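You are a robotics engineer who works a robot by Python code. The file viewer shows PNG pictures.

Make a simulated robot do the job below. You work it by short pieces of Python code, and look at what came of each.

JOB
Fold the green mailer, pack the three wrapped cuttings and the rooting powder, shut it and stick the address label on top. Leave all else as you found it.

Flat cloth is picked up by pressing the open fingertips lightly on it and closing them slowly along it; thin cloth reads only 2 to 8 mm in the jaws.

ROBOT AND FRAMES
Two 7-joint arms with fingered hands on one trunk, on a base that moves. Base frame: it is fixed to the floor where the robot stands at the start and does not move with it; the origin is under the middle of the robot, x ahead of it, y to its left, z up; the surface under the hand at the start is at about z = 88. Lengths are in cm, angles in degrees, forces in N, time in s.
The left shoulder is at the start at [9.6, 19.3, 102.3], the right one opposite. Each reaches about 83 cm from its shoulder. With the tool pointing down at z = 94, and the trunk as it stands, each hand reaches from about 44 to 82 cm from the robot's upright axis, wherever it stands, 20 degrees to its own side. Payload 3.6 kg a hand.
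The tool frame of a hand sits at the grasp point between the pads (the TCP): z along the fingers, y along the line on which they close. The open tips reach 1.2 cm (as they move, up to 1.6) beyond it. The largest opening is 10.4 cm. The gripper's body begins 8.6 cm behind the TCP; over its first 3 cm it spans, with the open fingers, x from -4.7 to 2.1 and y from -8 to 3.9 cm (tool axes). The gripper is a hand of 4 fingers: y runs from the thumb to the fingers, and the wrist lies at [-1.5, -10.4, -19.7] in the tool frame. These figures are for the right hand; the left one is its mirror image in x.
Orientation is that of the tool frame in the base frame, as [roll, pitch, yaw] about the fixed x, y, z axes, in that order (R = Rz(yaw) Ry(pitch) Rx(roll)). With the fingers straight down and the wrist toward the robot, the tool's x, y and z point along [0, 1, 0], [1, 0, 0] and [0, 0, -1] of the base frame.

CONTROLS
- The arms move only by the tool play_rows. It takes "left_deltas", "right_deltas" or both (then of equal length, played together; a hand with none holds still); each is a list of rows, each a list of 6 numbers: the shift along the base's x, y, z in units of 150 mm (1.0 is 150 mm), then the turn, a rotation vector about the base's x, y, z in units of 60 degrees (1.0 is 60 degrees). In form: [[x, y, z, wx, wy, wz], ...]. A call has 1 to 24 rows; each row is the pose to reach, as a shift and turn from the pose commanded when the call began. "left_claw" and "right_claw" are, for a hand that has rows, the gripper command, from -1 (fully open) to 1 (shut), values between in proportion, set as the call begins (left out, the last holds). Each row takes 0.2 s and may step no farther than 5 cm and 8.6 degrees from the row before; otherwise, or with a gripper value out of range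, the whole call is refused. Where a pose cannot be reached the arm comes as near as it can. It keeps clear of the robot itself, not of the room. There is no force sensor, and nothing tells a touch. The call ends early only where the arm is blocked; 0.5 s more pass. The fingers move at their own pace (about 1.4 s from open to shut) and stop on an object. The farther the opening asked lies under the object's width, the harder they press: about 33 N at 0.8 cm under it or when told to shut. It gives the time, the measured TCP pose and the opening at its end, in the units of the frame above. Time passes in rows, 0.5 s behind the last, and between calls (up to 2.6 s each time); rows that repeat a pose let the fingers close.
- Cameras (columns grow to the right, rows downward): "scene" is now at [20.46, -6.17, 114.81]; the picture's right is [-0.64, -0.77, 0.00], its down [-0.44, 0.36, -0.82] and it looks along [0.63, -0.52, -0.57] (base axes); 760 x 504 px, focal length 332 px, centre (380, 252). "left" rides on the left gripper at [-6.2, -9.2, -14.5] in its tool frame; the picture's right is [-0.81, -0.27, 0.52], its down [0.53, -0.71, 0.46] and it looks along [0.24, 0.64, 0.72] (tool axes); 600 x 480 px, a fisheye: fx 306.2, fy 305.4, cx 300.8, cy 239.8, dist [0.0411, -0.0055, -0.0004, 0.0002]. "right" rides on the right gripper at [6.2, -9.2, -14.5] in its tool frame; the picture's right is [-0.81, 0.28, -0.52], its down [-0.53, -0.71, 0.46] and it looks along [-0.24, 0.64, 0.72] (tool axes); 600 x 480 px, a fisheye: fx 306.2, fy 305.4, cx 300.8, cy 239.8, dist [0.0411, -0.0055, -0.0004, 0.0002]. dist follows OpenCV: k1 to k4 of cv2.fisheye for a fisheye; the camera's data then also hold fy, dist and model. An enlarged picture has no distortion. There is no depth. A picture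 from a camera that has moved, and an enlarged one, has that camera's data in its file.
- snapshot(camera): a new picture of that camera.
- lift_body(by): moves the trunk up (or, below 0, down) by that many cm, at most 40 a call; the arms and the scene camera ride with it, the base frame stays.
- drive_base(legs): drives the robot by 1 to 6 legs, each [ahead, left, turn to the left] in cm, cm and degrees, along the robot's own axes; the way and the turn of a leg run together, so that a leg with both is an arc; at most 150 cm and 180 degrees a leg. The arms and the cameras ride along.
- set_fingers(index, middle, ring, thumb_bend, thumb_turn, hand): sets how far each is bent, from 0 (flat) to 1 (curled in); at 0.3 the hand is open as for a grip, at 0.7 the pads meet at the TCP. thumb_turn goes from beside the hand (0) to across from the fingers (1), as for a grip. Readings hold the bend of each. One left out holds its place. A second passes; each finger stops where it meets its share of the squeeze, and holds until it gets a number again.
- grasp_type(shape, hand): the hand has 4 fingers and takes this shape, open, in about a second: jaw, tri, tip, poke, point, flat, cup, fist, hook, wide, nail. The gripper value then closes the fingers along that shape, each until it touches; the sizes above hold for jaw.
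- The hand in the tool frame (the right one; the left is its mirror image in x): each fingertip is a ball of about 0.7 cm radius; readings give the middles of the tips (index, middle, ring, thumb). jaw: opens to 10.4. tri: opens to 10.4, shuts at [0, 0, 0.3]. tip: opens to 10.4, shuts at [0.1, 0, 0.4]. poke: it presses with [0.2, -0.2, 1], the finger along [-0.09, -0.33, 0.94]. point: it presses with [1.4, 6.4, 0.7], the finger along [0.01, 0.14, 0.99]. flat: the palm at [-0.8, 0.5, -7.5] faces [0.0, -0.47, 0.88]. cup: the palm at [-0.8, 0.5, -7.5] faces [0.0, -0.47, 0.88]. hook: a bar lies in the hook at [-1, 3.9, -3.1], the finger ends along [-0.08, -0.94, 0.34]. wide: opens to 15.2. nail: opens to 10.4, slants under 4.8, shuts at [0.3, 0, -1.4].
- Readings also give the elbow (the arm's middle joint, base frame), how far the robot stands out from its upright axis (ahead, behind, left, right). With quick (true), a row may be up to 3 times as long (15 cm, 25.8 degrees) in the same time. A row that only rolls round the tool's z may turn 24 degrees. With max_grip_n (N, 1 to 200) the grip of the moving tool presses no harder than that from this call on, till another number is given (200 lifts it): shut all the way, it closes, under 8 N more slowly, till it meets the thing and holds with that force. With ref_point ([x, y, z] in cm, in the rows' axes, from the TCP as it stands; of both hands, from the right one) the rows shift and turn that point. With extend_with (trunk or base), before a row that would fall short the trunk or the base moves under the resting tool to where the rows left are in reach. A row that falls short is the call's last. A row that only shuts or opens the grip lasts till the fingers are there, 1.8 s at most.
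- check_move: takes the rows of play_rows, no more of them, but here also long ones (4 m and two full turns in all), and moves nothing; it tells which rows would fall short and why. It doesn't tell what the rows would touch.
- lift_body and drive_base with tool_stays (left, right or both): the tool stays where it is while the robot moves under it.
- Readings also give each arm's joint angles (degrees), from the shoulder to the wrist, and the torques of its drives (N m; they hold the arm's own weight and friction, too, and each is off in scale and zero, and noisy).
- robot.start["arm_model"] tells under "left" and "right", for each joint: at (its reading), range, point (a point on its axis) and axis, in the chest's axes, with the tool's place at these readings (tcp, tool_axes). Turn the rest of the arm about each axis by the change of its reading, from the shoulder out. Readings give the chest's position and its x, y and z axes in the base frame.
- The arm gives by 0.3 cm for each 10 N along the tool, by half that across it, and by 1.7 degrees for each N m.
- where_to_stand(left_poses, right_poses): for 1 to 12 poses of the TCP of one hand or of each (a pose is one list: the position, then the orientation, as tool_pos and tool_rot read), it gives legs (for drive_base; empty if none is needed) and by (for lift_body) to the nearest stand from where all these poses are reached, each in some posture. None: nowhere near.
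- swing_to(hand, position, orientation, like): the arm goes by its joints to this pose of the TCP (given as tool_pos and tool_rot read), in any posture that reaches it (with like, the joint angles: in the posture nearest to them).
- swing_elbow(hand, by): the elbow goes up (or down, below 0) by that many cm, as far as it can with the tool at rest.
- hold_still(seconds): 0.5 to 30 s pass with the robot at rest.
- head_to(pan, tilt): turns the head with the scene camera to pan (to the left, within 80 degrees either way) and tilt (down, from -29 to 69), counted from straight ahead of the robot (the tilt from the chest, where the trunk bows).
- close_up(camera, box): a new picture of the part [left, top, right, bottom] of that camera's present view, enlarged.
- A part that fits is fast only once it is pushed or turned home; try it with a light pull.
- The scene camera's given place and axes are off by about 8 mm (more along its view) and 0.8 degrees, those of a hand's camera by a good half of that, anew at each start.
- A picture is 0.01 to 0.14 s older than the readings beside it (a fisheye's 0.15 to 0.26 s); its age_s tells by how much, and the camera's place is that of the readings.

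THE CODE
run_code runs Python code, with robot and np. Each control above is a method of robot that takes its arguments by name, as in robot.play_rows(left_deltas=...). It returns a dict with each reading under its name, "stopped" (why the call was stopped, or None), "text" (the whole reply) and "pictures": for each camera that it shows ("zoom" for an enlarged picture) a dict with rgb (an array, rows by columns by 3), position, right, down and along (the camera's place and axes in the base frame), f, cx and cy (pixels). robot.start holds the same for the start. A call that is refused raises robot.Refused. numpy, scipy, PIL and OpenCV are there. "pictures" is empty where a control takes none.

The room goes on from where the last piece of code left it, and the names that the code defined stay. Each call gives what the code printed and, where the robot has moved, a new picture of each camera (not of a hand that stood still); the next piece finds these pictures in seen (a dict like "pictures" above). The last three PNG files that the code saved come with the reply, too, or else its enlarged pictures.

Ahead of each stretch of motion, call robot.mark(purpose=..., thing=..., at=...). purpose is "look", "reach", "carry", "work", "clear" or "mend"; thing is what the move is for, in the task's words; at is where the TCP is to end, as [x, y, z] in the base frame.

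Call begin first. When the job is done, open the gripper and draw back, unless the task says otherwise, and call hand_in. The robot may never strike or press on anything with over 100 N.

Request:
begin()

```text
The code runs in /workdir/runs/start0.
t: 0.0
left_tool_pos: [47.96, -7.21, 101.62]
left_tool_rot: [-179.9, 0.1, 90.0]
left_grip_width: 10.34
left_shape: jaw
left_bend: [0.3, 0.3, 0.3, 0.3, 0.97]
left_fingertips: [[-0.61, 5.78, 0.3], [1.1, 5.95, 0.4], [2.77, 5.95, 0.11], [0.07, -5.91, 0.22]]
left_joint angles: [137.5, 7.0, -64.6, 102.8, 67.0, -115.2, 84.6]
left_joint torques: [15.53, 0.85, 6.2, -0.7, -0.59, -0.03, -0.1]
left_elbow: [39.94, 20.44, 109.3]
right_tool_pos: [26.96, -38.74, 108.6]
right_tool_rot: [180.0, 0.0, 90.0]
right_grip_width: 10.36
right_shape: jaw
right_bend: [0.3, 0.3, 0.3, 0.3, 0.97]
right_fingertips: [[0.52, 5.86, 0.26], [-1.11, 5.95, 0.43], [-2.75, 5.84, -0.02], [-0.01, -5.91, 0.16]]
right_joint angles: [-36.2, 80.1, 142.4, 122.3, 111.9, -115.2, 28.8]
right_joint torques: [1.31, 3.33, 3.65, -2.27, -0.25, 0.61, 0.02]
right_elbow: [5.32, -50.29, 103.43]
trunk travel left (down, up): [-25.0, 28.6]
robot x, y, heading: [0.01, 0.13, 0.2]
stands out: [55.5, 29.2, 26.9, 57.1]
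chest position: [8.0, 0.0, 103.46]
chest axes: [[0.8012, 0.0, -0.5984], [0.0, 1.0, 0.0], [0.5984, 0.0, 0.8012]]
head pan, tilt: [-39.6, 34.8]
at 0 s; pictures: scene, right, left
```

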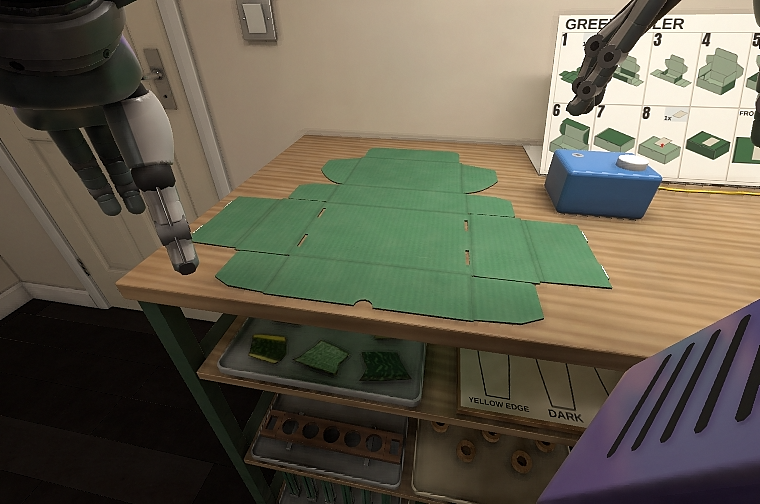

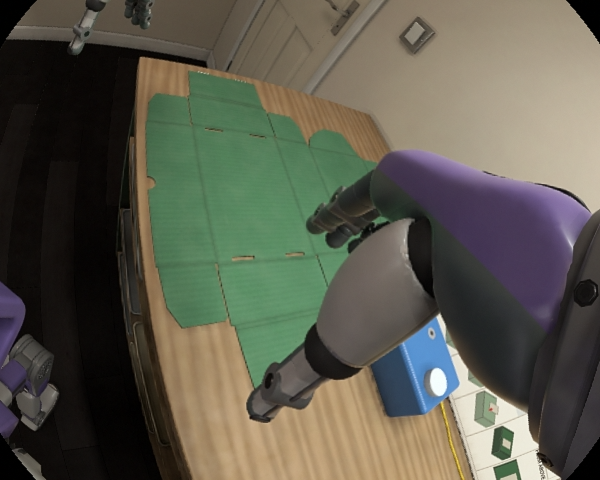

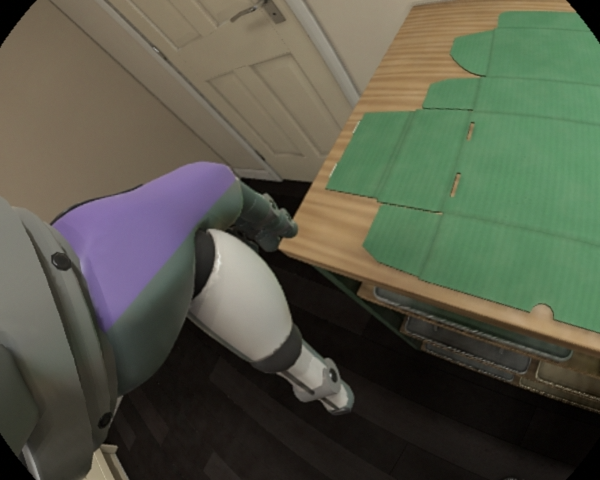

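```python
import json
from PIL import Image
print(robot.start.keys())
print(robot.start["arm_model"])
for k,v in robot.start['pictures'].items():
    print(k,{kk:vv for kk,vv in v.items() if kk!='rgb'})
r=robot.close_up(camera="scene", box=[530,0,760,200])
print(r['text'])
```

```text
dict_keys(['stopped', 'text', 't', 'left_tool_pos', 'left_tool_rot', 'left_grip_width', 'left_shape', 'left_bend', 'left_fingertips', 'left_joint angles', 'left_joint torques', 'left_elbow', 'right_tool_pos', 'right_tool_rot', 'right_grip_width', 'right_shape', 'right_bend', 'right_fingertips', 'right_joint angles', 'right_joint torques', 'right_elbow', 'trunk travel left (down, up)', 'robot x, y, heading', 'stands out', 'chest position', 'chest axes', 'head pan, tilt', 'pictures', 'arm_model'])
{'left': {'at': [137.5, 7.03, -64.55, 102.76, 66.99, -115.17, 84.59], 'range': [[-66.0, 170.0], [-23.0, 147.0], [-147.0, 147.0], [2.0, 144.0], [-164.0, 164.0], [-115.0, 115.0], [-172.0, 172.0]], 'point': [[2.0, 12.46, 0.0], [2.0, 19.26, 0.0], [8.28, 20.41, 6.85], [22.21, 20.47, 23.91], [20.42, 11.93, 28.09], [12.9, -5.71, 32.03], [18.18, -5.71, 30.49]], 'axis': [[0.0, -1.0, 0.0], [-0.7373, 0.0, 0.6756], [-0.6705, -0.1225, -0.7318], [0.7013, -0.4264, -0.5712], [0.3842, 0.9011, -0.201], [-0.2786, -0.0945, -0.9558], [-0.96, -0.0002, 0.2799]], 'slides': [False, False, False, False, False, False, False], 'tcp': [33.07, -7.21, 22.47], 'tool_axes': [[-0.0002, 1.0, -0.0001], [0.8013, 0.0002, 0.5983], [0.5983, 0.0001, -0.8013]]}, 'right': {'at': [-36.15, 80.05, 142.38, 122.26, 111.92, -115.17, 28.84], 'range': [[-66.0, 170.0], [-23.0, 147.0], [-147.0, 147.0], [2.0, 144.0], [-164.0, 164.0], [-115.0, 115.0], [-172.0, 172.0]], 'point': [[2.0, -12.46, 0.0], [2.0, -19.26, 0.0], [1.05, -28.48, -1.31], [-2.01, -50.3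, -1.57], [-4.42, -48.87, 7.68], [-8.08, -40.32, 24.91], [-2.79, -40.32, 23.37]], 'axis': [[0.0, -1.0, 0.0], [-0.8075, 0.0, 0.5899], [-0.1019, -0.985, -0.1395], [-0.9531, 0.1368, -0.2698], [-0.1865, 0.4365, 0.8802], [0.1348, -0.876, 0.463], [0.9601, -0.0001, -0.2797]], 'slides': [False, False, False, False, False, False, False], 'tcp': [12.1, -38.82, 15.36], 'tool_axes': [[0.0001, 1.0, 0.0], [0.8012, -0.0001, 0.5984], [0.5984, 0.0, -0.8012]]}}
scene {'position': array([ 20.46,  -6.17, 114.81]), 'right': array([-0.638, -0.77 ,  0.   ]), 'down': array([-0.4395,  0.3641, -0.8211]), 'along': array([ 0.6323, -0.5239, -0.5707]), 'f': 331.9, 'cx': 380.0, 'cy': 252.0, 'age_s': 0.043}
right {'position': array([ 17.66, -32.54, 123.09]), 'right': array([ 0.2748, -0.8104,  0.5175]), 'down': array([-0.713 , -0.5327, -0.4558]), 'along': array([ 0.6451, -0.2438, -0.7242]), 'f': 306.2, 'cx': 300.8, 'cy': 239.8, 'fy': 305.4, 'dist': array([ 0.0411, -0.0055, -0.0004,  0.0002]), 'model': 'fisheye', 'age_s': 0.232}
left {'position': array([ 38.79, -13.46, 116.07]), 'right': array([-0.2761, -0.8098, -0.5176]), 'down': array([-0.713 ,  0.5338, -0.4547]), 'along': array([ 0.6445,  0.2435, -0.7247]), 'f': 306.2, 'cx': 300.8, 'cy': 239.8, 'fy': 305.4, 'dist': array([ 0.0411, -0.0055, -0.0004,  0.0002]), 'model': 'fisheye', 'age_s': 0.203}
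2.52 times; it has an f, cx and cy of its own
at 0 s; pictures: 002_zoom.png
```

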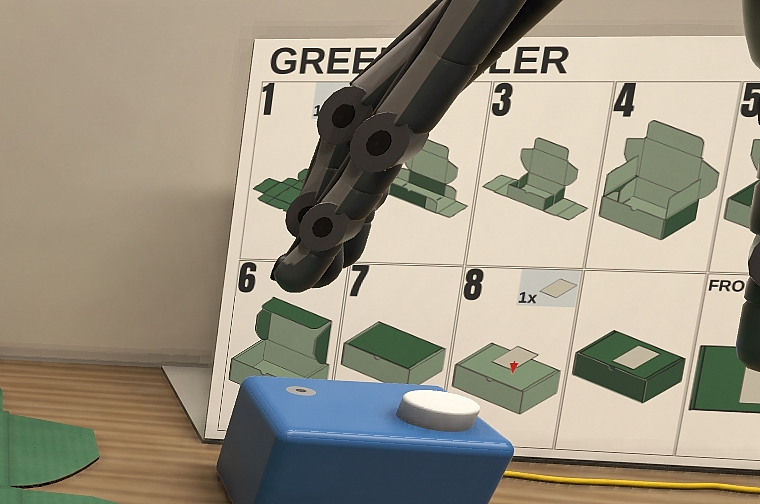

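```python
robot.mark(purpose="look", thing="bench with cuttings, rooting powder and label", at=[26.96,-38.74,108.6])
r=robot.head_to(pan=-75, tilt=30)
print(r['text'])
```

```text
t: 1.4
left_tool_pos: [47.96, -7.21, 101.63]
left_tool_rot: [-179.9, 0.1, 90.0]
left_grip_width: 10.34
left_shape: jaw
left_bend: [0.3, 0.3, 0.3, 0.3, 0.97]
left_fingertips: [[-0.61, 5.78, 0.3], [1.1, 5.95, 0.4], [2.77, 5.95, 0.11], [0.07, -5.91, 0.22]]
left_joint angles: [137.5, 7.0, -64.6, 102.8, 67.0, -115.2, 84.6]
left_joint torques: [15.27, 1.08, 6.14, -0.71, -0.63, 0.03, -0.15]
left_elbow: [39.94, 20.44, 109.3]
right_tool_pos: [26.96, -38.74, 108.6]
right_tool_rot: [180.0, 0.0, 90.0]
right_grip_width: 10.36
right_shape: jaw
right_bend: [0.3, 0.3, 0.3, 0.3, 0.97]
right_fingertips: [[0.52, 5.86, 0.26], [-1.11, 5.95, 0.43], [-2.75, 5.84, -0.02], [-0.01, -5.91, 0.16]]
right_joint angles: [-36.2, 80.0, 142.4, 122.3, 111.9, -115.2, 28.8]
right_joint torques: [1.31, 3.37, 3.61, -2.22, -0.24, 0.61, 0.0]
right_elbow: [5.32, -50.29, 103.43]
trunk travel left (down, up): [-25.0, 28.6]
robot x, y, heading: [0.01, 0.13, 0.2]
stands out: [55.6, 29.2, 26.9, 57.1]
chest position: [8.0, 0.0, 103.46]
chest axes: [[0.8012, 0.0, -0.5984], [0.0, 1.0, 0.0], [0.5984, 0.0, 0.8012]]
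head pan, tilt: [-75.1, 30.1]
at 1 s; pictures: scene
```

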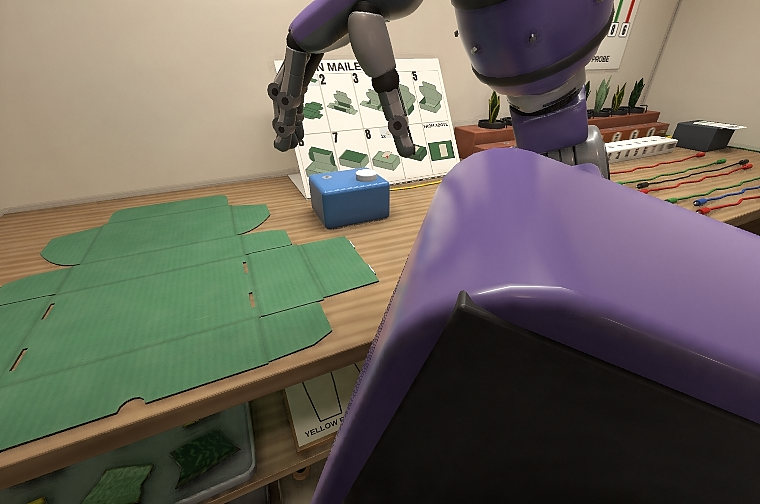

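```python
import cv2
def ray(pic,u,v):
    if pic.get('model')=='fisheye':
        K=np.array([[pic['f'],0,pic['cx']],[0,pic['fy'],pic['cy']],[0,0,1.]])
        p=cv2.fisheye.undistortPoints(np.array([[[u,v]]],float),K,np.array(pic['dist'],float))[0,0]
        x,y=p
    else:
        x=(u-pic['cx'])/pic['f']; y=(v-pic['cy'])/pic.get('fy',pic['f'])
    d=np.array(pic['along'])+x*np.array(pic['right'])+y*np.array(pic['down'])
    return np.array(pic['position'],float), d/np.linalg.norm(d)
def onz(pic,u,v,z=88.):
    o,d=ray(pic,u,v); return o+d*(z-o[2])/d[2]
def proj(pic,P):
    P=np.atleast_2d(np.array(P,float))-pic['position']
    c=np.stack([P@pic['right'],P@pic['down'],P@pic['along']],1)
    if pic.get('model')=='fisheye':
        r=np.hypot(c[:,0],c[:,1]); th=np.arctan2(r,c[:,2]); k=pic['dist']
        thd=th*(1+k[0]*th**2+k[1]*th**4+k[2]*th**6+k[3]*th**8)
        s=thd/np.maximum(r,1e-9)
        return np.stack([pic['cx']+pic['f']*c[:,0]*s,pic['cy']+pic['fy']*c[:,1]*s],1)
    return np.stack([pic['cx']+pic['f']*c[:,0]/c[:,2],pic['cy']+pic['f']*c[:,1]/c[:,2]],1)
def tri(*obs):
    A=np.zeros((3,3));b=np.zeros(3)
    for pic,u,v in obs:
        o,d=ray(pic,u,v); M=np.eye(3)-np.outer(d,d);A+=M;b+=M@o
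    p=np.linalg.solve(A,b)
    res=[np.linalg.norm(np.cross(p-ray(*o)[0],ray(*o)[1])) for o in obs]
    return p,res
np.set_printoptions(precision=2,suppress=True,linewidth=160)
S0=robot.start['pictures']; s1=seen['scene']
for n,(u,v) in dict(corner=(117,283),edge=(640,357),back=(306,133),notch=(363,305),fl=(217,272),fr=(543,318),lid_l=(370,149),lid_r=(458,152),slotL1=(303,240),slotL2=(322,213),slotR1=(467,258),slotR2=(466,228)).items():
    print(n,onz(S0['scene'],u,v))
print(tri((S0['scene'],303,240),(S0['left'],456,185),(S0['right'],214,130)))
print(tri((S0['scene'],467,258),(S0['right'],244,258),(s1,252,299)))
r=robot.close_up(camera="scene", box=[270,50,470,200])
r=robot.close_up(camera="scene", box=[560,60,760,230])
```

```text
corner [65.88 -1.19 88.  ]
edge [ 20.25 -38.84  88.  ]
back [110.91 -53.01  88.  ]
notch [ 43.18 -22.46  88.  ]
fl [ 60.19 -11.52  88.  ]
fr [ 28.92 -36.47  88.  ]
lid_l [ 87.33 -58.26  88.  ]
lid_r [ 71.44 -73.72  88.  ]
slotL1 [ 59.92 -23.93  88.  ]
slotL2 [ 65.43 -30.6   88.  ]
slotR1 [ 41.39 -39.1   88.  ]
slotR2 [ 46.61 -45.48  88.  ]
(array([ 57.11, -22.64,  89.68]), [np.float64(0.1939785551960112), np.float64(0.33674062947006633), np.float64(0.19352442527661845)])
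(array([ 39.92, -37.5 ,  89.34]), [np.float64(0.39747238432705223), np.float64(0.30704404206495783), np.float64(0.20429823252857743)])
at 1 s; pictures: 005_zoom.png, 006_zoom.png
```

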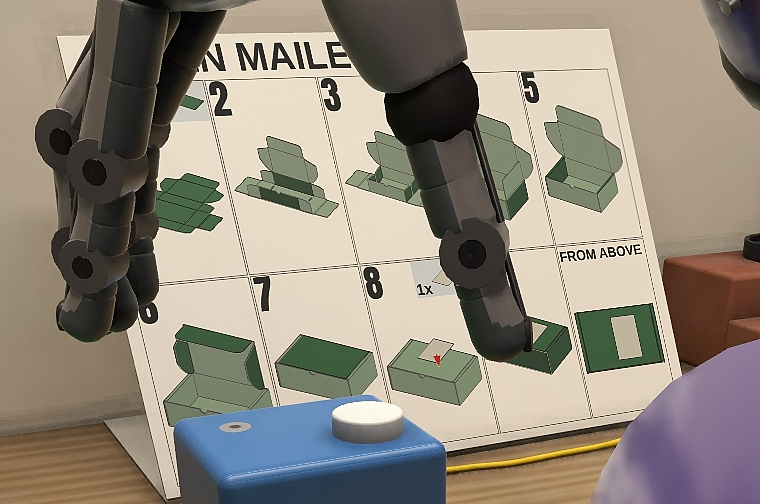

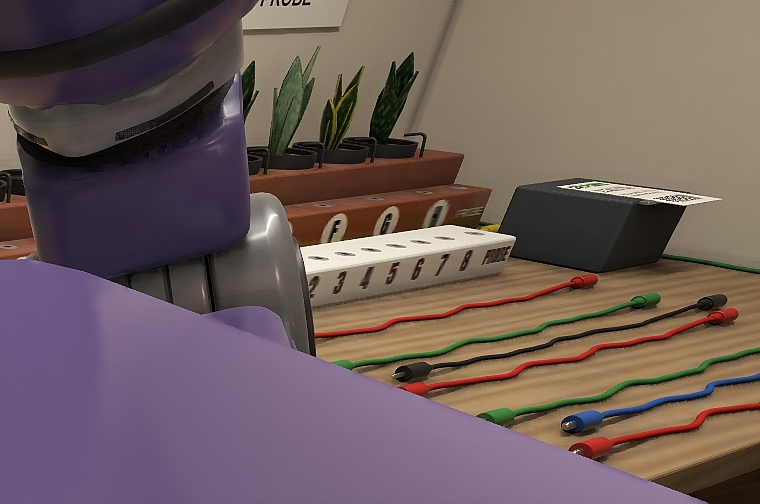

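```python
robot.mark(purpose="look", thing="wrapped cuttings and rooting powder", at=[26.96,-38.74,108.6])
def save(pic,name):
    Image.fromarray(pic['rgb']).save(name)
r=robot.head_to(pan=-45, tilt=55); s2=r['pictures']['scene']; save(s2,'a.png')
r=robot.head_to(pan=60, tilt=15); s3=r['pictures']['scene']
```

```text
Traceback (most recent call last):
  File "code4", line 5, in <module>
    r=robot.head_to(pan=-45, tilt=55); s2=r['pictures']['scene']; save(s2,'a.png')
                                          ~~~~~~~~~~~~~^^^^^^^^^
KeyError: 'scene'
at 3 s; pictures: scene
```

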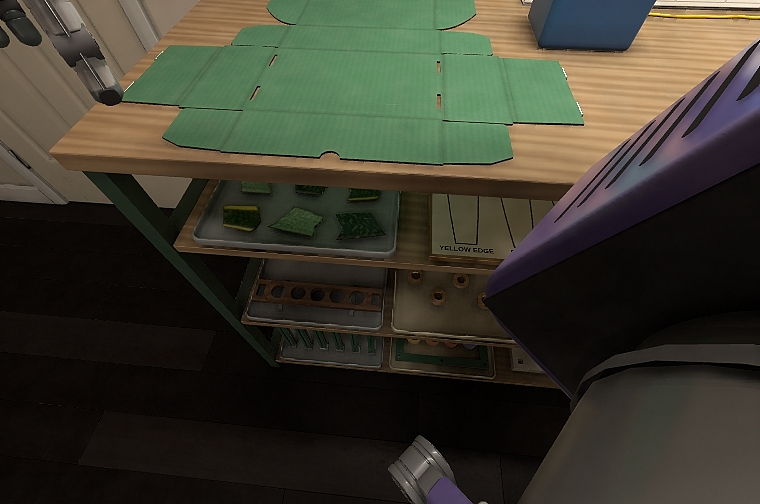

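```python
s2=seen['scene']
r=robot.head_to(pan=65, tilt=15); s3=robot.snapshot(camera='scene')['pictures']['scene']
```

```text
at 5 s; pictures: scene
```

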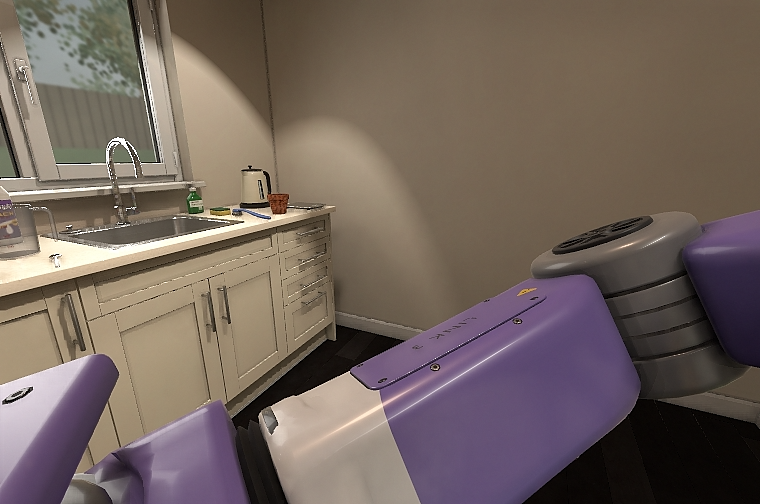

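```python
r=robot.head_to(pan=-40, tilt=35); s4=robot.snapshot(camera='scene')['pictures']['scene']
def topview(pic,org,ex,ey,xr,yr,z,scale=10):
    # image: up = +ex (into bench), right = -ey
    xs=np.arange(xr[1],xr[0],-1/scale); ys=np.arange(yr[1],yr[0],-1/scale)
    X,Y=np.meshgrid(xs,ys,indexing='ij')
    P=np.array([org[0],org[1],0])[None,None]+X[...,None]*np.array([ex[0],ex[1],0])+Y[...,None]*np.array([ey[0],ey[1],0]); P[...,2]=z
    uv=proj(pic,P.reshape(-1,3)).reshape(X.shape+(2,)).astype(np.float32)
    return cv2.remap(pic['rgb'],uv[...,0],uv[...,1],cv2.INTER_CUBIC)
pts={'sL1':[(S0['scene'],303,240),(S0['left'],456,185),(S0['right'],214,130)],
'sL2':[(S0['scene'],322,213),(S0['left'],471,131),(S0['right'],258,136)],
'sR1':[(S0['scene'],467,258),(S0['right'],244,258),(s1,252,299)],
'sR2':[(S0['scene'],466,228),(S0['right'],295,254),(s1,246,267)],
'notch':[(S0['scene'],363,300),(S0['left'],543,304),(S0['right'],157,183),(s1,131,398)],
'corner':[(S0['scene'],117,283),(S0['left'],280,248),(S0['right'],140,57)]}
for k,v in pts.items(): 
    p,res=tri(*v); print(k,p,np.array(res))
a=np.radians(-50.5); ex=np.array([np.cos(a),np.sin(a)]); ey=np.array([-ex[1],ex[0]])
ims=[topview(p,(0,0),ex,ey,(35,110),(-30,60),89.3,7) for p in (s4,S0['right'])]
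Image.fromarray(np.hstack(ims)).save('top.png')
```

```text
sL1 [ 57.11 -22.64  89.68] [0.19 0.34 0.19]
sL2 [ 62.56 -29.03  89.45] [0.23 0.48 0.28]
sR1 [ 39.92 -37.5   89.34] [0.4  0.31 0.2 ]
sR2 [ 45.22 -43.98  89.16] [0.32 0.24 0.26]
notch [ 42.35 -22.1   89.27] [0.3  0.34 0.15 0.38]
corner [63.   -1.6  89.85] [0.15 0.17 0.25]
at 7 s; pictures: scene, top.png
```

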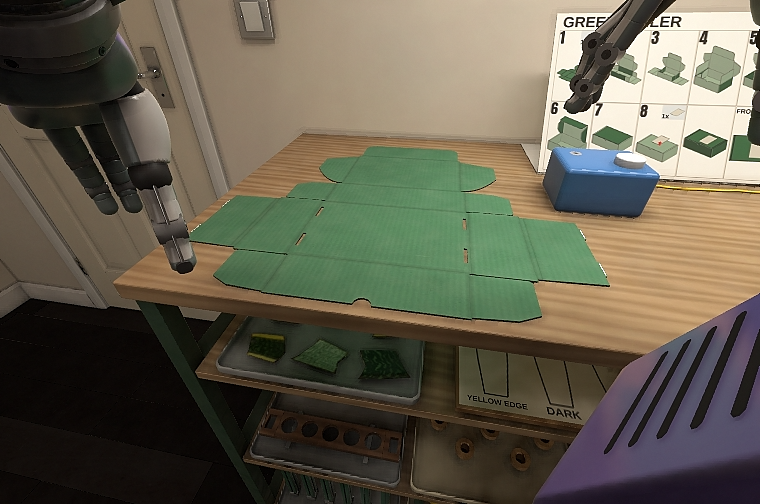

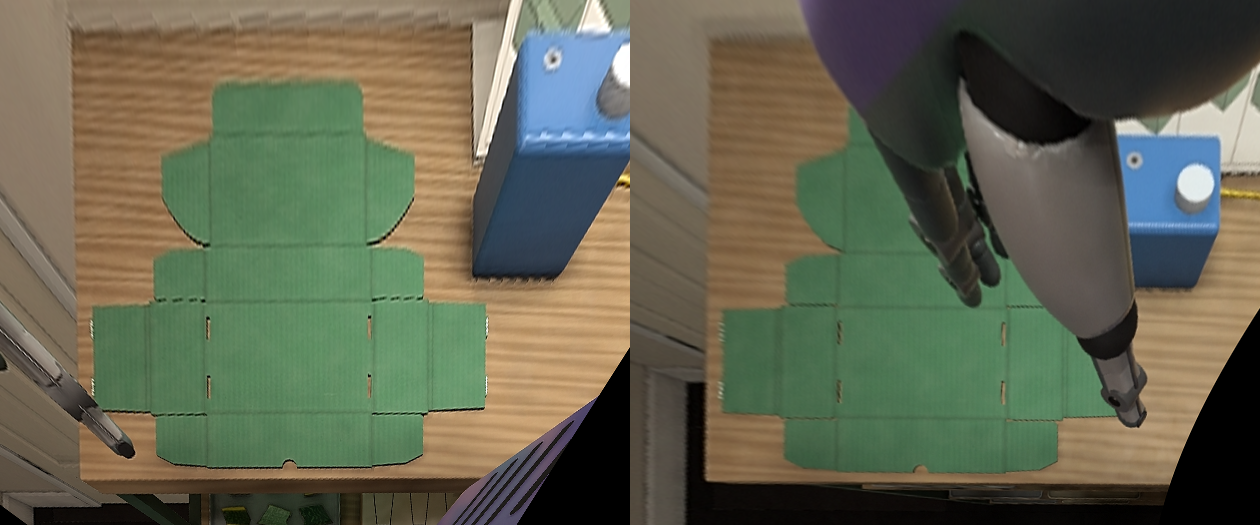

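```python
def leg_to(st,x,y,h):
    x0,y0,h0=st['robot x, y, heading']; a0=np.radians(h0)
    d=np.array([[np.cos(a0),np.sin(a0)],[-np.sin(a0),np.cos(a0)]])@np.array([x-x0,y-y0])
    th=np.radians(h-h0)
    if abs(th)<1e-3: return [float(d[0]),float(d[1]),float(h-h0)]
    V=np.array([[np.sin(th),-(1-np.cos(th))],[1-np.cos(th),np.sin(th)]])/th
    v=np.linalg.solve(V,d); return [float(v[0]),float(v[1]),float(h-h0)]
robot.mark(purpose="reach", thing="green mailer", at=[50,-20,120])
r=robot.lift_body(by=20); print(r['text'])
p=0*ex+18.6*ey
leg=leg_to(r,p[0],p[1],-50.5); print(p,leg)
r=robot.drive_base(legs=[leg]); print(r['text'])
r=robot.head_to(pan=-20,tilt=40)
```

```text
t: 10.2
left_tool_pos: [48.05, -7.25, 121.6]
left_tool_rot: [-179.9, 0.0, 90.0]
left_grip_width: 10.34
left_shape: jaw
left_bend: [0.3, 0.3, 0.3, 0.3, 0.97]
left_fingertips: [[-0.61, 5.78, 0.3], [1.1, 5.95, 0.4], [2.77, 5.95, 0.11], [0.07, -5.91, 0.22]]
left_joint angles: [120.7, 5.0, -61.0, 94.9, 59.6, -115.1, 75.1]
left_joint torques: [16.65, 0.22, 6.27, -0.09, -0.5, 0.04, -0.09]
left_elbow: [36.41, 19.52, 127.03]
right_tool_pos: [26.97, -38.81, 128.49]
right_tool_rot: [-179.9, -0.3, 90.1]
right_grip_width: 10.36
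right_shape: jaw
right_bend: [0.3, 0.3, 0.3, 0.3, 0.97]
right_fingertips: [[0.52, 5.86, 0.26], [-1.11, 5.95, 0.43], [-2.75, 5.84, -0.02], [-0.01, -5.91, 0.16]]
right_joint angles: [-42.9, 86.3, 132.7, 119.0, 106.3, -114.7, 29.4]
right_joint torques: [3.52, 4.84, 4.27, -2.2, -0.19, 0.52, 0.05]
right_elbow: [5.08, -50.39, 123.76]
trunk travel left (down, up): [-45.0, 8.6]
robot x, y, heading: [0.01, 0.13, 0.2]
stands out: [55.6, 26.0, 26.1, 57.0]
chest position: [4.05, -0.1, 122.56]
chest axes: [[0.9164, 0.0, -0.4002], [0.0, 1.0, 0.0001], [0.4002, -0.0001, 0.9164]]
head pan, tilt: [-39.9, 35.0]
[14.35 11.83] [8.27714095388571, 17.2441888495706, -50.7]
t: 13.1
left_tool_pos: [39.95, -29.43, 121.72]
left_tool_rot: [-179.9, 0.1, 40.5]
left_grip_width: 10.34
left_shape: jaw
left_bend: [0.3, 0.3, 0.3, 0.3, 0.97]
left_fingertips: [[-0.61, 5.78, 0.3], [1.1, 5.95, 0.4], [2.77, 5.95, 0.11], [0.07, -5.91, 0.22]]
left_joint angles: [120.9, 5.0, -60.9, 95.0, 59.7, -115.2, 75.2]
left_joint torques: [15.96, 0.89, 6.21, -0.01, -0.64, 0.1, -0.11]
left_elbow: [52.79, -3.45, 127.25]
right_tool_pos: [2.32, -33.99, 128.62]
right_tool_rot: [180.0, -0.3, 40.4]
right_grip_width: 10.36
right_shape: jaw
right_bend: [0.3, 0.3, 0.3, 0.3, 0.97]
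right_fingertips: [[0.52, 5.86, 0.26], [-1.11, 5.95, 0.43], [-2.75, 5.84, -0.02], [-0.01, -5.91, 0.16]]
right_joint angles: [-42.9, 86.2, 132.8, 119.0, 106.4, -114.8, 29.4]
right_joint torques: [2.9, 5.02, 4.02, -2.01, -0.24, 0.59, 0.02]
right_elbow: [-20.72, -24.82, 123.53]
trunk travel left (down, up): [-44.7, 8.9]
robot x, y, heading: [14.49, 11.51, -49.6]
stands out: [55.5, 26.0, 26.1, 57.0]
chest position: [16.94, 8.54, 122.47]
chest axes: [[0.5948, -0.6973, -0.4], [0.7609, 0.6489, 0.0002], [0.2594, -0.3045, 0.9165]]
head pan, tilt: [-39.9, 35.0]
at 14 s; pictures: scene, right, left
```

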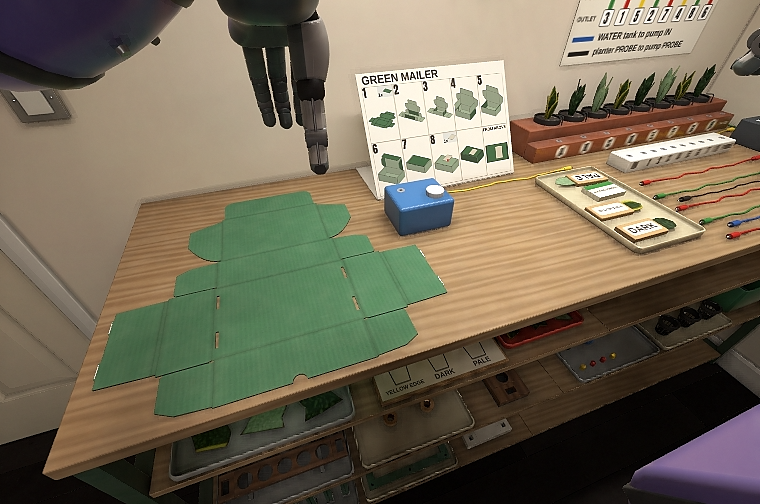

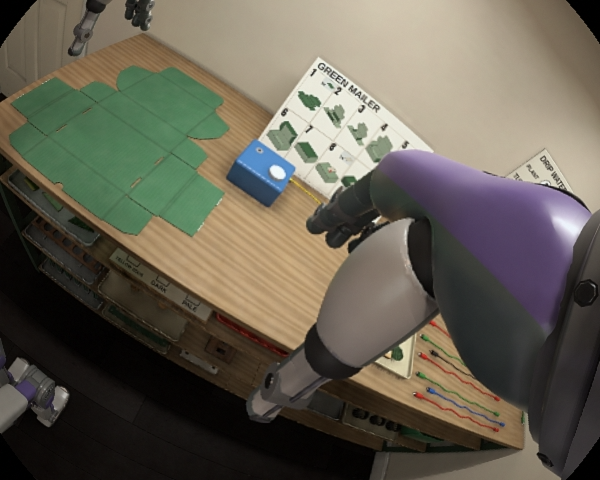

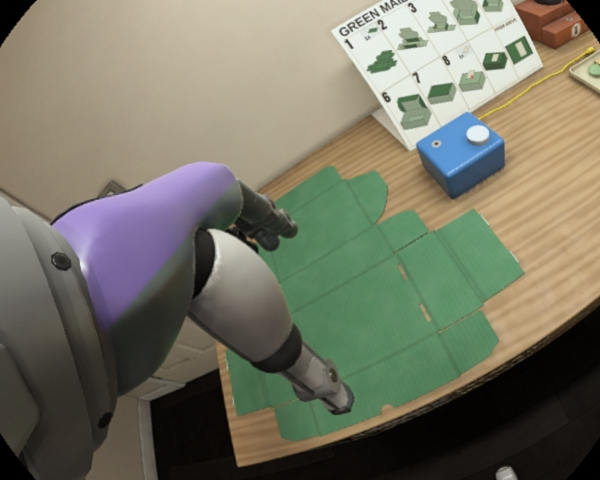

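```python
s5=seen['scene']; R5=seen['right']; L5=seen['left']
def zoom(cam,box):
    return robot.close_up(camera=cam, box=[int(b) for b in box])['pictures']['zoom']
z_tray=zoom("scene",[530,150,710,260])
z_sheet=zoom("scene",[350,55,530,195])
z_l=zoom("scene",[80,270,260,420])
```

```text
at 14 s; pictures: 019_zoom.png, 020_zoom.png, 021_zoom.png
```

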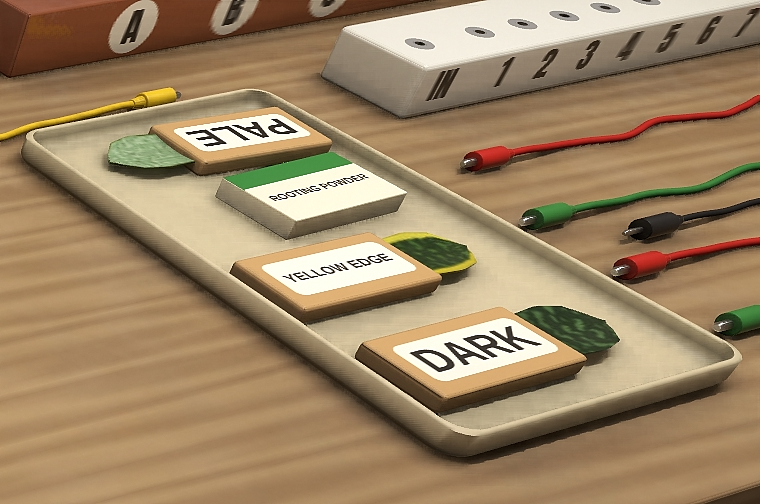

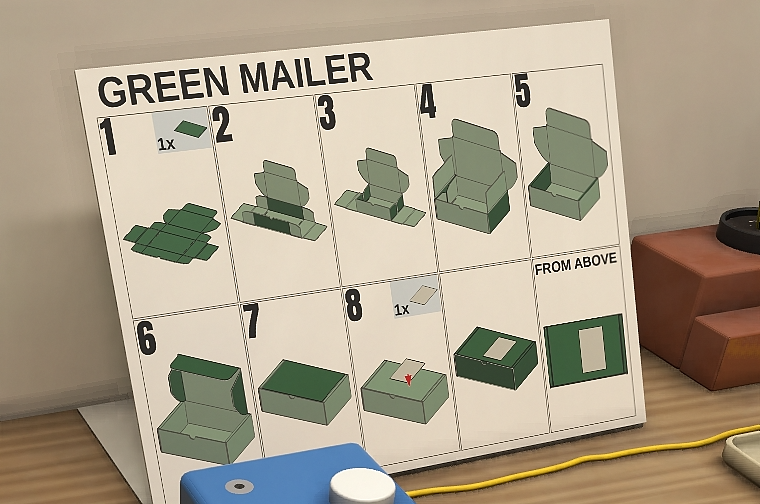

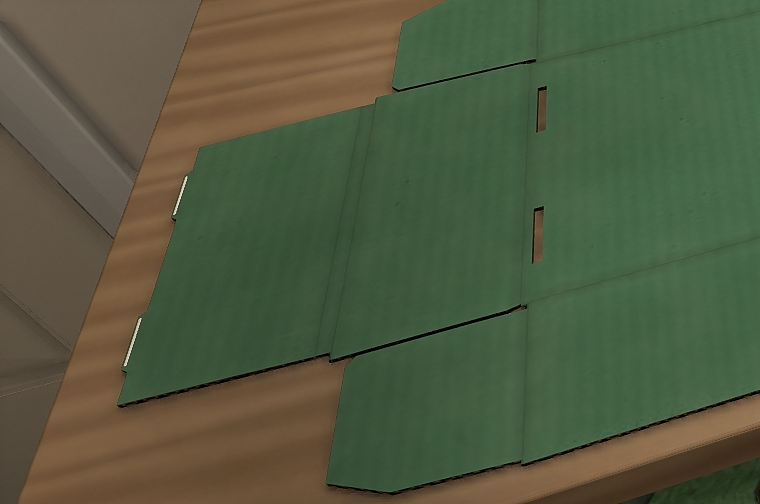

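```python
z1=zoom("scene",[395,80,515,135])
z2=zoom("scene",[370,125,520,195])
z3=zoom("scene",[245,85,345,185])
```

```text
at 14 s; pictures: 022_zoom.png, 023_zoom.png, 024_zoom.png
```

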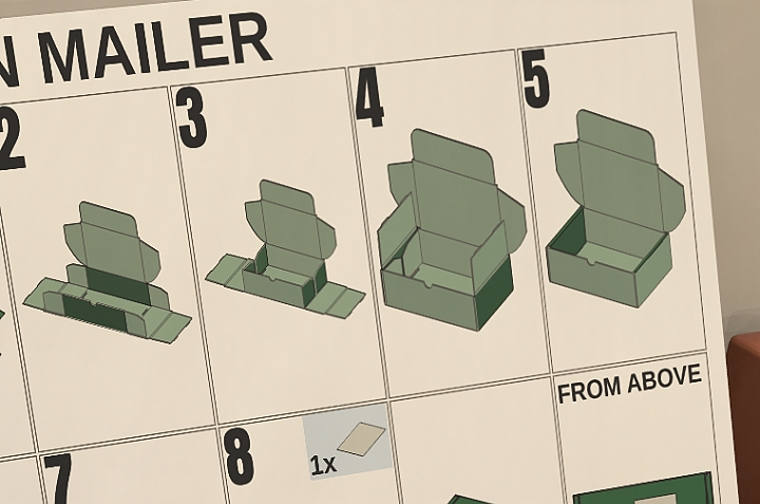

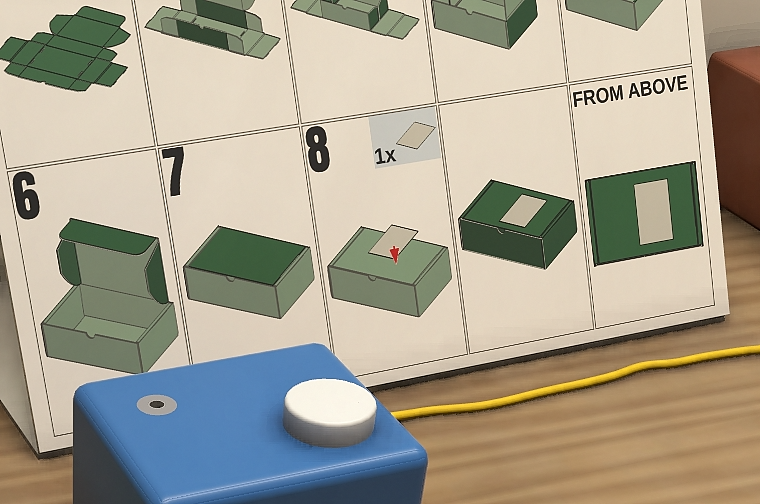

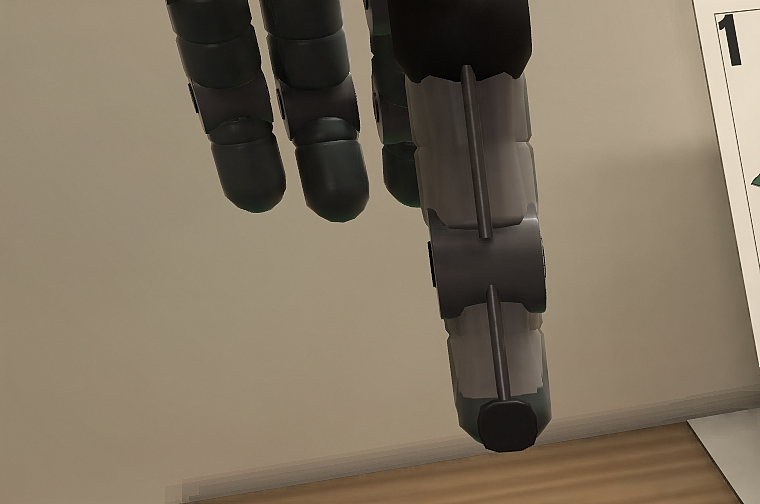

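```python
z1=zoom("right",[225,345,335,435])
z2=zoom("right",[295,175,395,255])
z3=zoom("right",[55,0,165,70])
```

```text
at 14 s; pictures: 025_zoom.png, 026_zoom.png, 027_zoom.png
```

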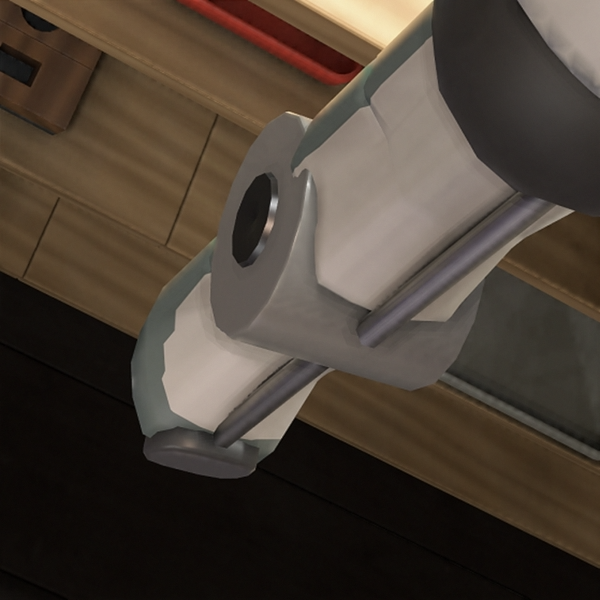

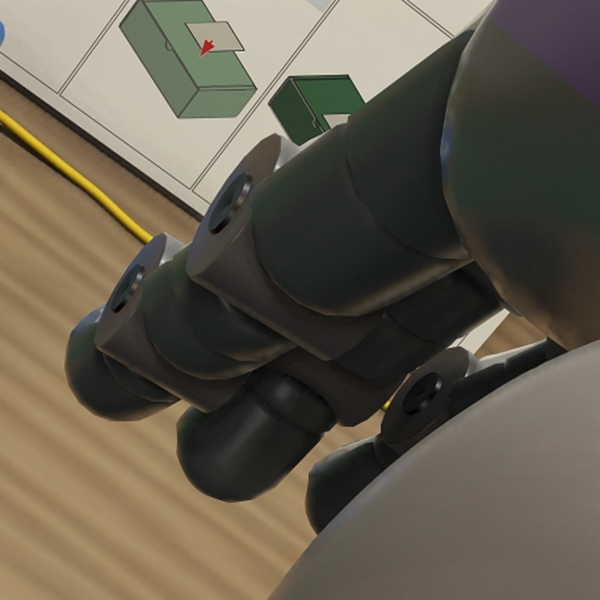

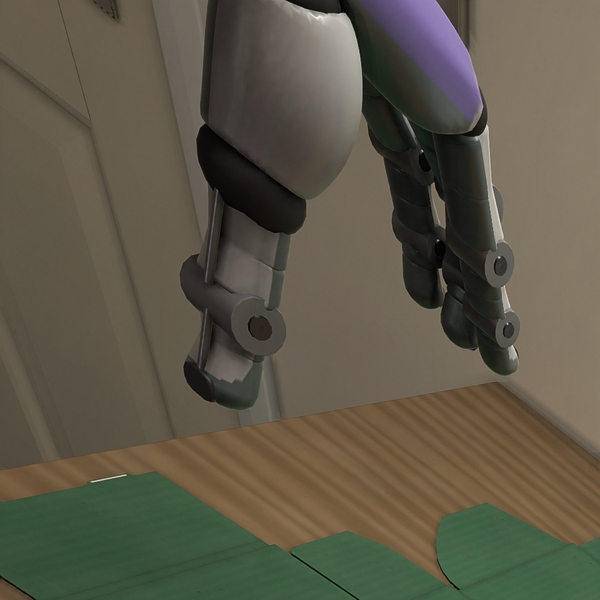

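```python
zs=[zoom("scene",b) for b in ([80,270,290,420],[270,235,460,395],[170,180,390,310])]
def mosaic(pics,xr,yr,z,scale):
    out=None
    for p in pics:
        im=topview(p,(0,0),ex,ey,xr,yr,z,scale)
        one=dict(p); one['rgb']=np.full_like(p['rgb'],255)
        m=topview(one,(0,0),ex,ey,xr,yr,z,scale)[...,0]>250
        m=cv2.erode(m.astype(np.uint8),np.ones((5,5)))>0
        if out is None: out=im.copy()
        else: out[m]=im[m]
    return out
im=mosaic([s5]+zs[::-1],(38,102),(-14,52),89.3,16)
def grid(im,xr,yr,scale,step=5):
    im=im.copy()
    for X in np.arange(np.ceil(xr[0]/step)*step,xr[1],step):
        v=int(round((xr[1]-X)*scale)); cv2.line(im,(0,v),(12,v),(255,255,0),1); cv2.putText(im,'%g'%X,(14,v+4),0,0.4,(255,255,0),1)
    for Y in np.arange(np.ceil(yr[0]/step)*step,yr[1],step):
        u=int(round((yr[1]-Y)*scale)); cv2.line(im,(u,0),(u,12),(255,255,0),1); cv2.putText(im,'%g'%Y,(u-8,24),0,0.4,(255,255,0),1)
    return im
Image.fromarray(grid(im,(38,102),(-14,52),16)).save('top.png')
```

```text
at 14 s; pictures: top.png
```

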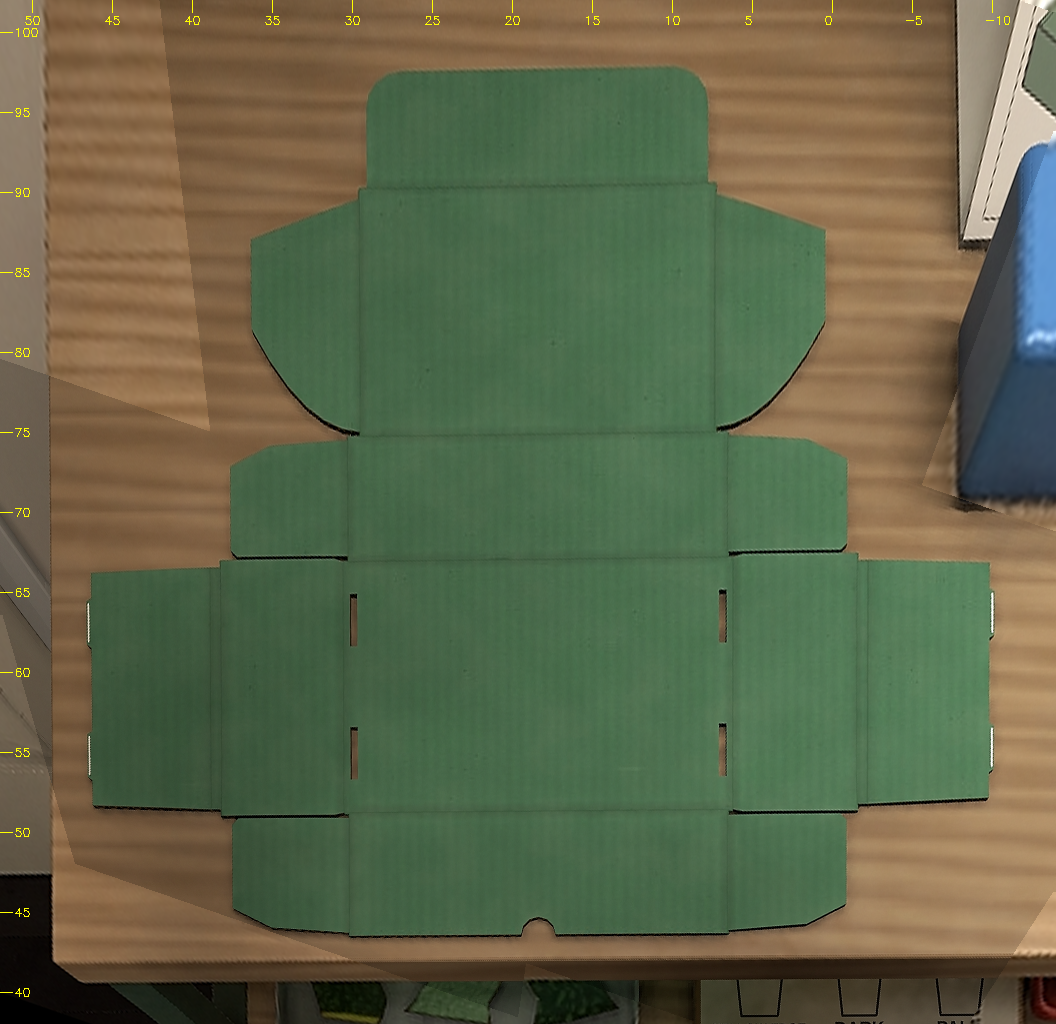

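```python
from scipy.spatial.transform import Rotation as Rot
from scipy.optimize import least_squares
RB=np.array([[ex[0],ey[0],0],[ex[1],ey[1],0],[0,0,1.]])  # bench->base
def b2w(p): return np.array(p,float)@RB.T
def w2b(p): return np.array(p,float)@RB
ref=im.copy()
feat=[(353,620),(354,753),(723,615),(722,750),(538,920),(93,805),(92,574),(989,797),(989,563),(233,909),(846,904),(231,466),(847,458),(251,240),(825,230),(359,433),(718,428),(222,815),(857,810),(360,198),(716,192)]
FP=np.array([[102-v/16,52-u/16] for u,v in feat])
def gfeat(a):
    a=a.astype(np.float32)+3; g=(a[...,1]-a[...,0])/(a[...,1]+a[...,0]); return cv2.GaussianBlur(g,(0,0),2.0)
gref=gfeat(ref)
views=[('scene',S0['scene']),('scene',s1),('scene',s2),('scene',s4),('scene',s5),('right',S0['right']),('left',S0['left']),('right',R5),('left',L5)]
obs=[]
for vi,(cam,p) in enumerate(views):
    g=gfeat(topview(p,(0,0),ex,ey,(38,102),(-14,52),89.3,16)); n=0
    for k,(u,v) in enumerate(feat):
        w=34;s=26
        if u-w-s<0 or v-w-s<0 or u+w+s>g.shape[1] or v+w+s>g.shape[0]: continue
        c=cv2.matchTemplate(g[v-w-s:v+w+s+1,u-w-s:u+w+s+1],gref[v-w:v+w+1,u-w:u+w+1],cv2.TM_CCOEFF_NORMED)
        _,mx,_,loc=cv2.minMaxLoc(c)
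        if mx>0.85 and 0<loc[0]<2*s and 0<loc[1]<2*s:
            uu=u+loc[0]-s; vv=v+loc[1]-s
            obs.append((vi,k,proj(p,b2w([102-vv/16,52-uu/16,89.3]))[0])); n+=1
    print(cam,n)
def corr(p,c):
    M=np.stack([p['right'],p['down'],p['along']],1); U,_,Vt=np.linalg.svd(M); M=U@Vt
    q=dict(p); q['position']=np.array(p['position'])+M@c[:3]; M2=M@Rot.from_rotvec(np.radians(c[3:6])).as_matrix()
    q['right'],q['down'],q['along']=M2.T; return q
cams=['scene','right','left']; sig={'scene':[.45,.45,.7,.5,.5,.5],'right':[.3]*6,'left':[.3]*6}
def resid(x):
    C={c:x[6*i:6*i+6] for i,c in enumerate(cams)}; z=x[18]; P=x[19:].reshape(-1,2)
    V=[corr(p,C[c]) for c,p in views]
    r=[(proj(V[vi],b2w([P[k,0],P[k,1],z]))[0]-uv)/0.7 for vi,k,uv in obs]
    return np.concatenate(r+[C[c]/sig[c] for c in cams]+[(P-FP).ravel()/5])
sol=least_squares(resid,np.r_[np.zeros(18),89.3,FP.ravel()],loss='soft_l1')
x=sol.x; print(x[:18].reshape(3,6),x[18]); print(np.sqrt(np.mean(sol.fun[:2*len(obs)]**2))*.7)
print(np.c_[x[19:].reshape(-1,2),x[19:].reshape(-1,2)-FP])
cov=np.linalg.inv(sol.jac.T@sol.jac); print(np.sqrt(np.diag(cov))[:21])
```

```text
scene 21
scene 16
scene 18
scene 20
scene 21
right 15
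left 6
right 21
left 13
[[ 0.14  0.18 -0.12 -0.68 -0.03  0.39]
 [ 0.28  0.35  1.27  0.25 -0.11 -0.13]
 [-0.31 -0.27  0.03  0.19  0.56 -0.2 ]] 88.32237751941247
0.2981204063630975
[[63.29 30.35  0.04  0.41]
 [54.97 30.34  0.03  0.46]
 [63.32  6.93 -0.25  0.11]
 [54.84  7.01 -0.28  0.14]
 [44.31 18.68 -0.19  0.3 ]
 [51.93 47.    0.24  0.81]
 [66.45 46.96  0.32  0.71]
 [51.72 -9.76 -0.47  0.05]
 [66.36 -9.73 -0.45  0.08]
 [45.23 38.13  0.04  0.69]
 [45.14 -0.79 -0.36  0.09]
 [73.14 37.99  0.26  0.42]
 [73.06 -0.84 -0.31  0.09]
 [87.26 36.66  0.26  0.35]
 [87.15  0.57 -0.47  0.14]
 [75.1  30.11  0.17  0.54]
 [75.05  6.96 -0.2  -0.16]
 [51.19 38.81  0.13  0.68]
 [51.01 -1.49 -0.36  0.07]
 [89.74 29.72  0.11  0.22]
 [89.62  7.35 -0.38  0.1 ]]
[0.08 0.12 0.07 0.07 0.11 0.06 0.14 0.15 0.16 0.14 0.12 0.1  0.17 0.15 0.13 0.16 0.19 0.12 0.15 0.13 0.14]
at 14 s; pictures: none, as the robot has not moved
```

```python
CAL={c:x[6*i:6*i+6].copy() for i,c in enumerate(cams)}
ST=dict(robot.hold_still.__self__.start) if False else None
last=dict(r) if 'chest position' in r else None
last=robot.check_move(left_deltas=[[0,0,0,0,0,0]]); print(last['text'])
last=r
R0=np.array([[0,1,0],[1,0,0],[0,0,-1.]]).T
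def Rt(yaw=0,pitch=0,roll=0):
    # bench frame; pitch>0 swings fingers toward tool y heading; roll>0 swings fingers to the left of that heading
    return (Rot.from_euler('z',yaw,degrees=True)*Rot.from_euler('y',-pitch,degrees=True)*Rot.from_euler('x',roll,degrees=True)).as_matrix()@R0
def meas(st,h):
    return w2b(st[h+'_tool_pos']), RB.T@Rot.from_euler('xyz',st[h+'_tool_rot'],degrees=True).as_matrix()
def tips(st,h):
    p,R=meas(st,h); return p+np.array(st[h+'_fingertips'])@R.T
AM=robot.start['arm_model']
def fk(h,q,st=None):
    st=st or last; m=AM[h]; Rr=np.eye(3); t=np.zeros(3); pts=[]; axs=[]
    for i in range(7):
        a=np.array(m['axis'][i]); a=a/np.linalg.norm(a); p=np.array(m['point'][i])
        pts.append(Rr@p+t); axs.append(Rr@a)
        Ri=Rot.from_rotvec(a*np.radians(q[i]-m['at'][i])).as_matrix()
        t=Rr@(p-Ri@p)+t; Rr=Rr@Ri
    C=RB.T@np.array(st['chest axes']).T; c=w2b(st['chest position'])
    return C@(Rr@np.array(m['tcp'])+t)+c, C@Rr@np.array(m['tool_axes']).T, np.array(pts)@C.T+c, np.array(axs)@C.T
def ik(h,p,R,q0,st=None,w=0.004):
    rg=np.array(AM[h]['range']); mid=rg.mean(1); half=(rg[:,1]-rg[:,0])/2
    def f(q):
        pp,RR,_,_=fk(h,q,st)
        return np.r_[pp-p,Rot.from_matrix(RR@R.T).as_rotvec()*25,w*(q-q0)*0.3,0.15*((q-mid)/half)**5]
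    s=least_squares(f,np.clip(q0,rg[:,0]+.5,rg[:,1]-.5),bounds=(rg[:,0],rg[:,1]),x_scale=30,max_nfev=60)
    return s.x,np.linalg.norm(s.fun[:6])
for h in ('left','right'):
    p,R,P,A=fk(h,last[h+'_joint angles']); print(h,p,meas(last,h)[0],P[[1,3,5]])
def test(h,poses,st=None):
    q=np.array((st or last)[h+'_joint angles'],float)
    for p,R in poses:
        q,e=ik(h,np.array(p,float),R,q,st); P=fk(h,q,st)[2]
        print(h[0],np.array(p),'err %.2f'%e,np.round(q).astype(int),'elb',np.round(P[3]),'wr',np.round(P[5]))
def at(tip,R,loc): return (np.array(tip,float)-R@np.array(loc,float),R)
test('right',[([53,18.7,89.4],Rt(60)),([38.5,18.7,88.4],Rt(60)),([45,16,89.4],Rt(70,0,0))])
FL=[-0.9,10.6,-2]
for yw in (-55,-70):
    test('left',[at([65,39,88.9],Rt(yw),FL),at([65,28.5,88.9],Rt(yw),FL),at([61,28.5,97],Rt(-80),FL),at([49,28.5,100],Rt(-90),FL),at([31,25,86],Rt(-40),FL),at([39,25,94.5],Rt(-40),FL)])
```

```text
every row is in reach
left fingertips at the last pose, as now bent (base frame): [[43.3, -34.2, 121.3], [44.7, -33.2, 121.2], [46.0, -32.2, 121.6], [36.2, -24.9, 121.5]]
left [ 48.21  12.04 121.61] [ 48.14  12.14 121.73] [[  5.72  37.84 121.67]
 [ 36.58  38.53 127.06]
 [ 37.78  13.39 141.36]]
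right [ 27.73 -19.84 128.44] [ 27.71 -19.79 128.63] [[  6.35  -0.67 121.67]
 [  6.18 -31.96 123.54]
 [ 17.33 -21.64 148.18]]
r [53.  18.7 89.4] err 1.27 [-66 147  67  96  82 -29   9] elb [ 34. -15. 121.] wr [ 48.   8. 109.]
r [38.5 18.7 88.4] err 0.00 [-62 144  56 125  39 -36  58] elb [ 33. -16. 122.] wr [ 35.   9. 108.]
r [45.  16.  89.4] err 0.00 [-58 143  55 110  81 -23   7] elb [ 33. -17. 124.] wr [ 43.   6. 109.]
l [59.66 48.2  86.9 ] err 0.00 [ 73  40 -38  59  83 -70 -57] elb [ 26.  57. 107.] wr [ 55.  58. 107.]
l [59.66 37.7  86.9 ] err 0.00 [ 72  35 -43  71  75 -66 -40] elb [ 27.  54. 106.] wr [ 55.  47. 107.]
l [60.05 39.1  95.  ] err 0.00 [ 89  33 -49  56  91 -84 -67] elb [ 31.  53. 112.] wr [ 60.  50. 115.]
l [49.9 39.1 98. ] err 0.00 [ 85  51 -54  88 104 -83 -60] elb [ 25.  61. 113.] wr [ 51.  50. 118.]
l [23.46 32.5  84.  ] err 2.84 [ 23  72 -55 144  13 -44  39] elb [  7.  67. 110.] wr [ 18.  42. 101.]
l [31.46 32.5  92.5 ] err 2.51 [ 52  69 -49 144  50 -60  28] elb [ 13.  66. 111.] wr [ 27.  41. 112.]
l [62.22 49.27 86.9 ] err 0.12 [ 93  24 -42  13  86 -80 -94] elb [ 34.  49. 114.] wr [ 60.  60. 107.]
l [62.22 38.77 86.9 ] err 0.00 [ 83  27 -46  46  85 -74 -68] elb [ 31.  51. 109.] wr [ 60.  49. 107.]
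l [60.05 39.1  95.  ] err 0.00 [ 90  33 -52  56  94 -83 -67] elb [ 31.  54. 112.] wr [ 60.  50. 115.]
l [49.9 39.1 98. ] err 0.00 [ 86  51 -56  88 104 -82 -60] elb [ 25.  61. 113.] wr [ 51.  50. 118.]
l [23.46 32.5  84.  ] err 2.84 [ 24  73 -55 144  12 -44  40] elb [  7.  67. 110.] wr [ 18.  42. 101.]
l [31.46 32.5  92.5 ] err 2.51 [ 52  69 -50 144  50 -60  28] elb [ 13.  66. 111.] wr [ 27.  41. 112.]
at 14 s; pictures: scene
```

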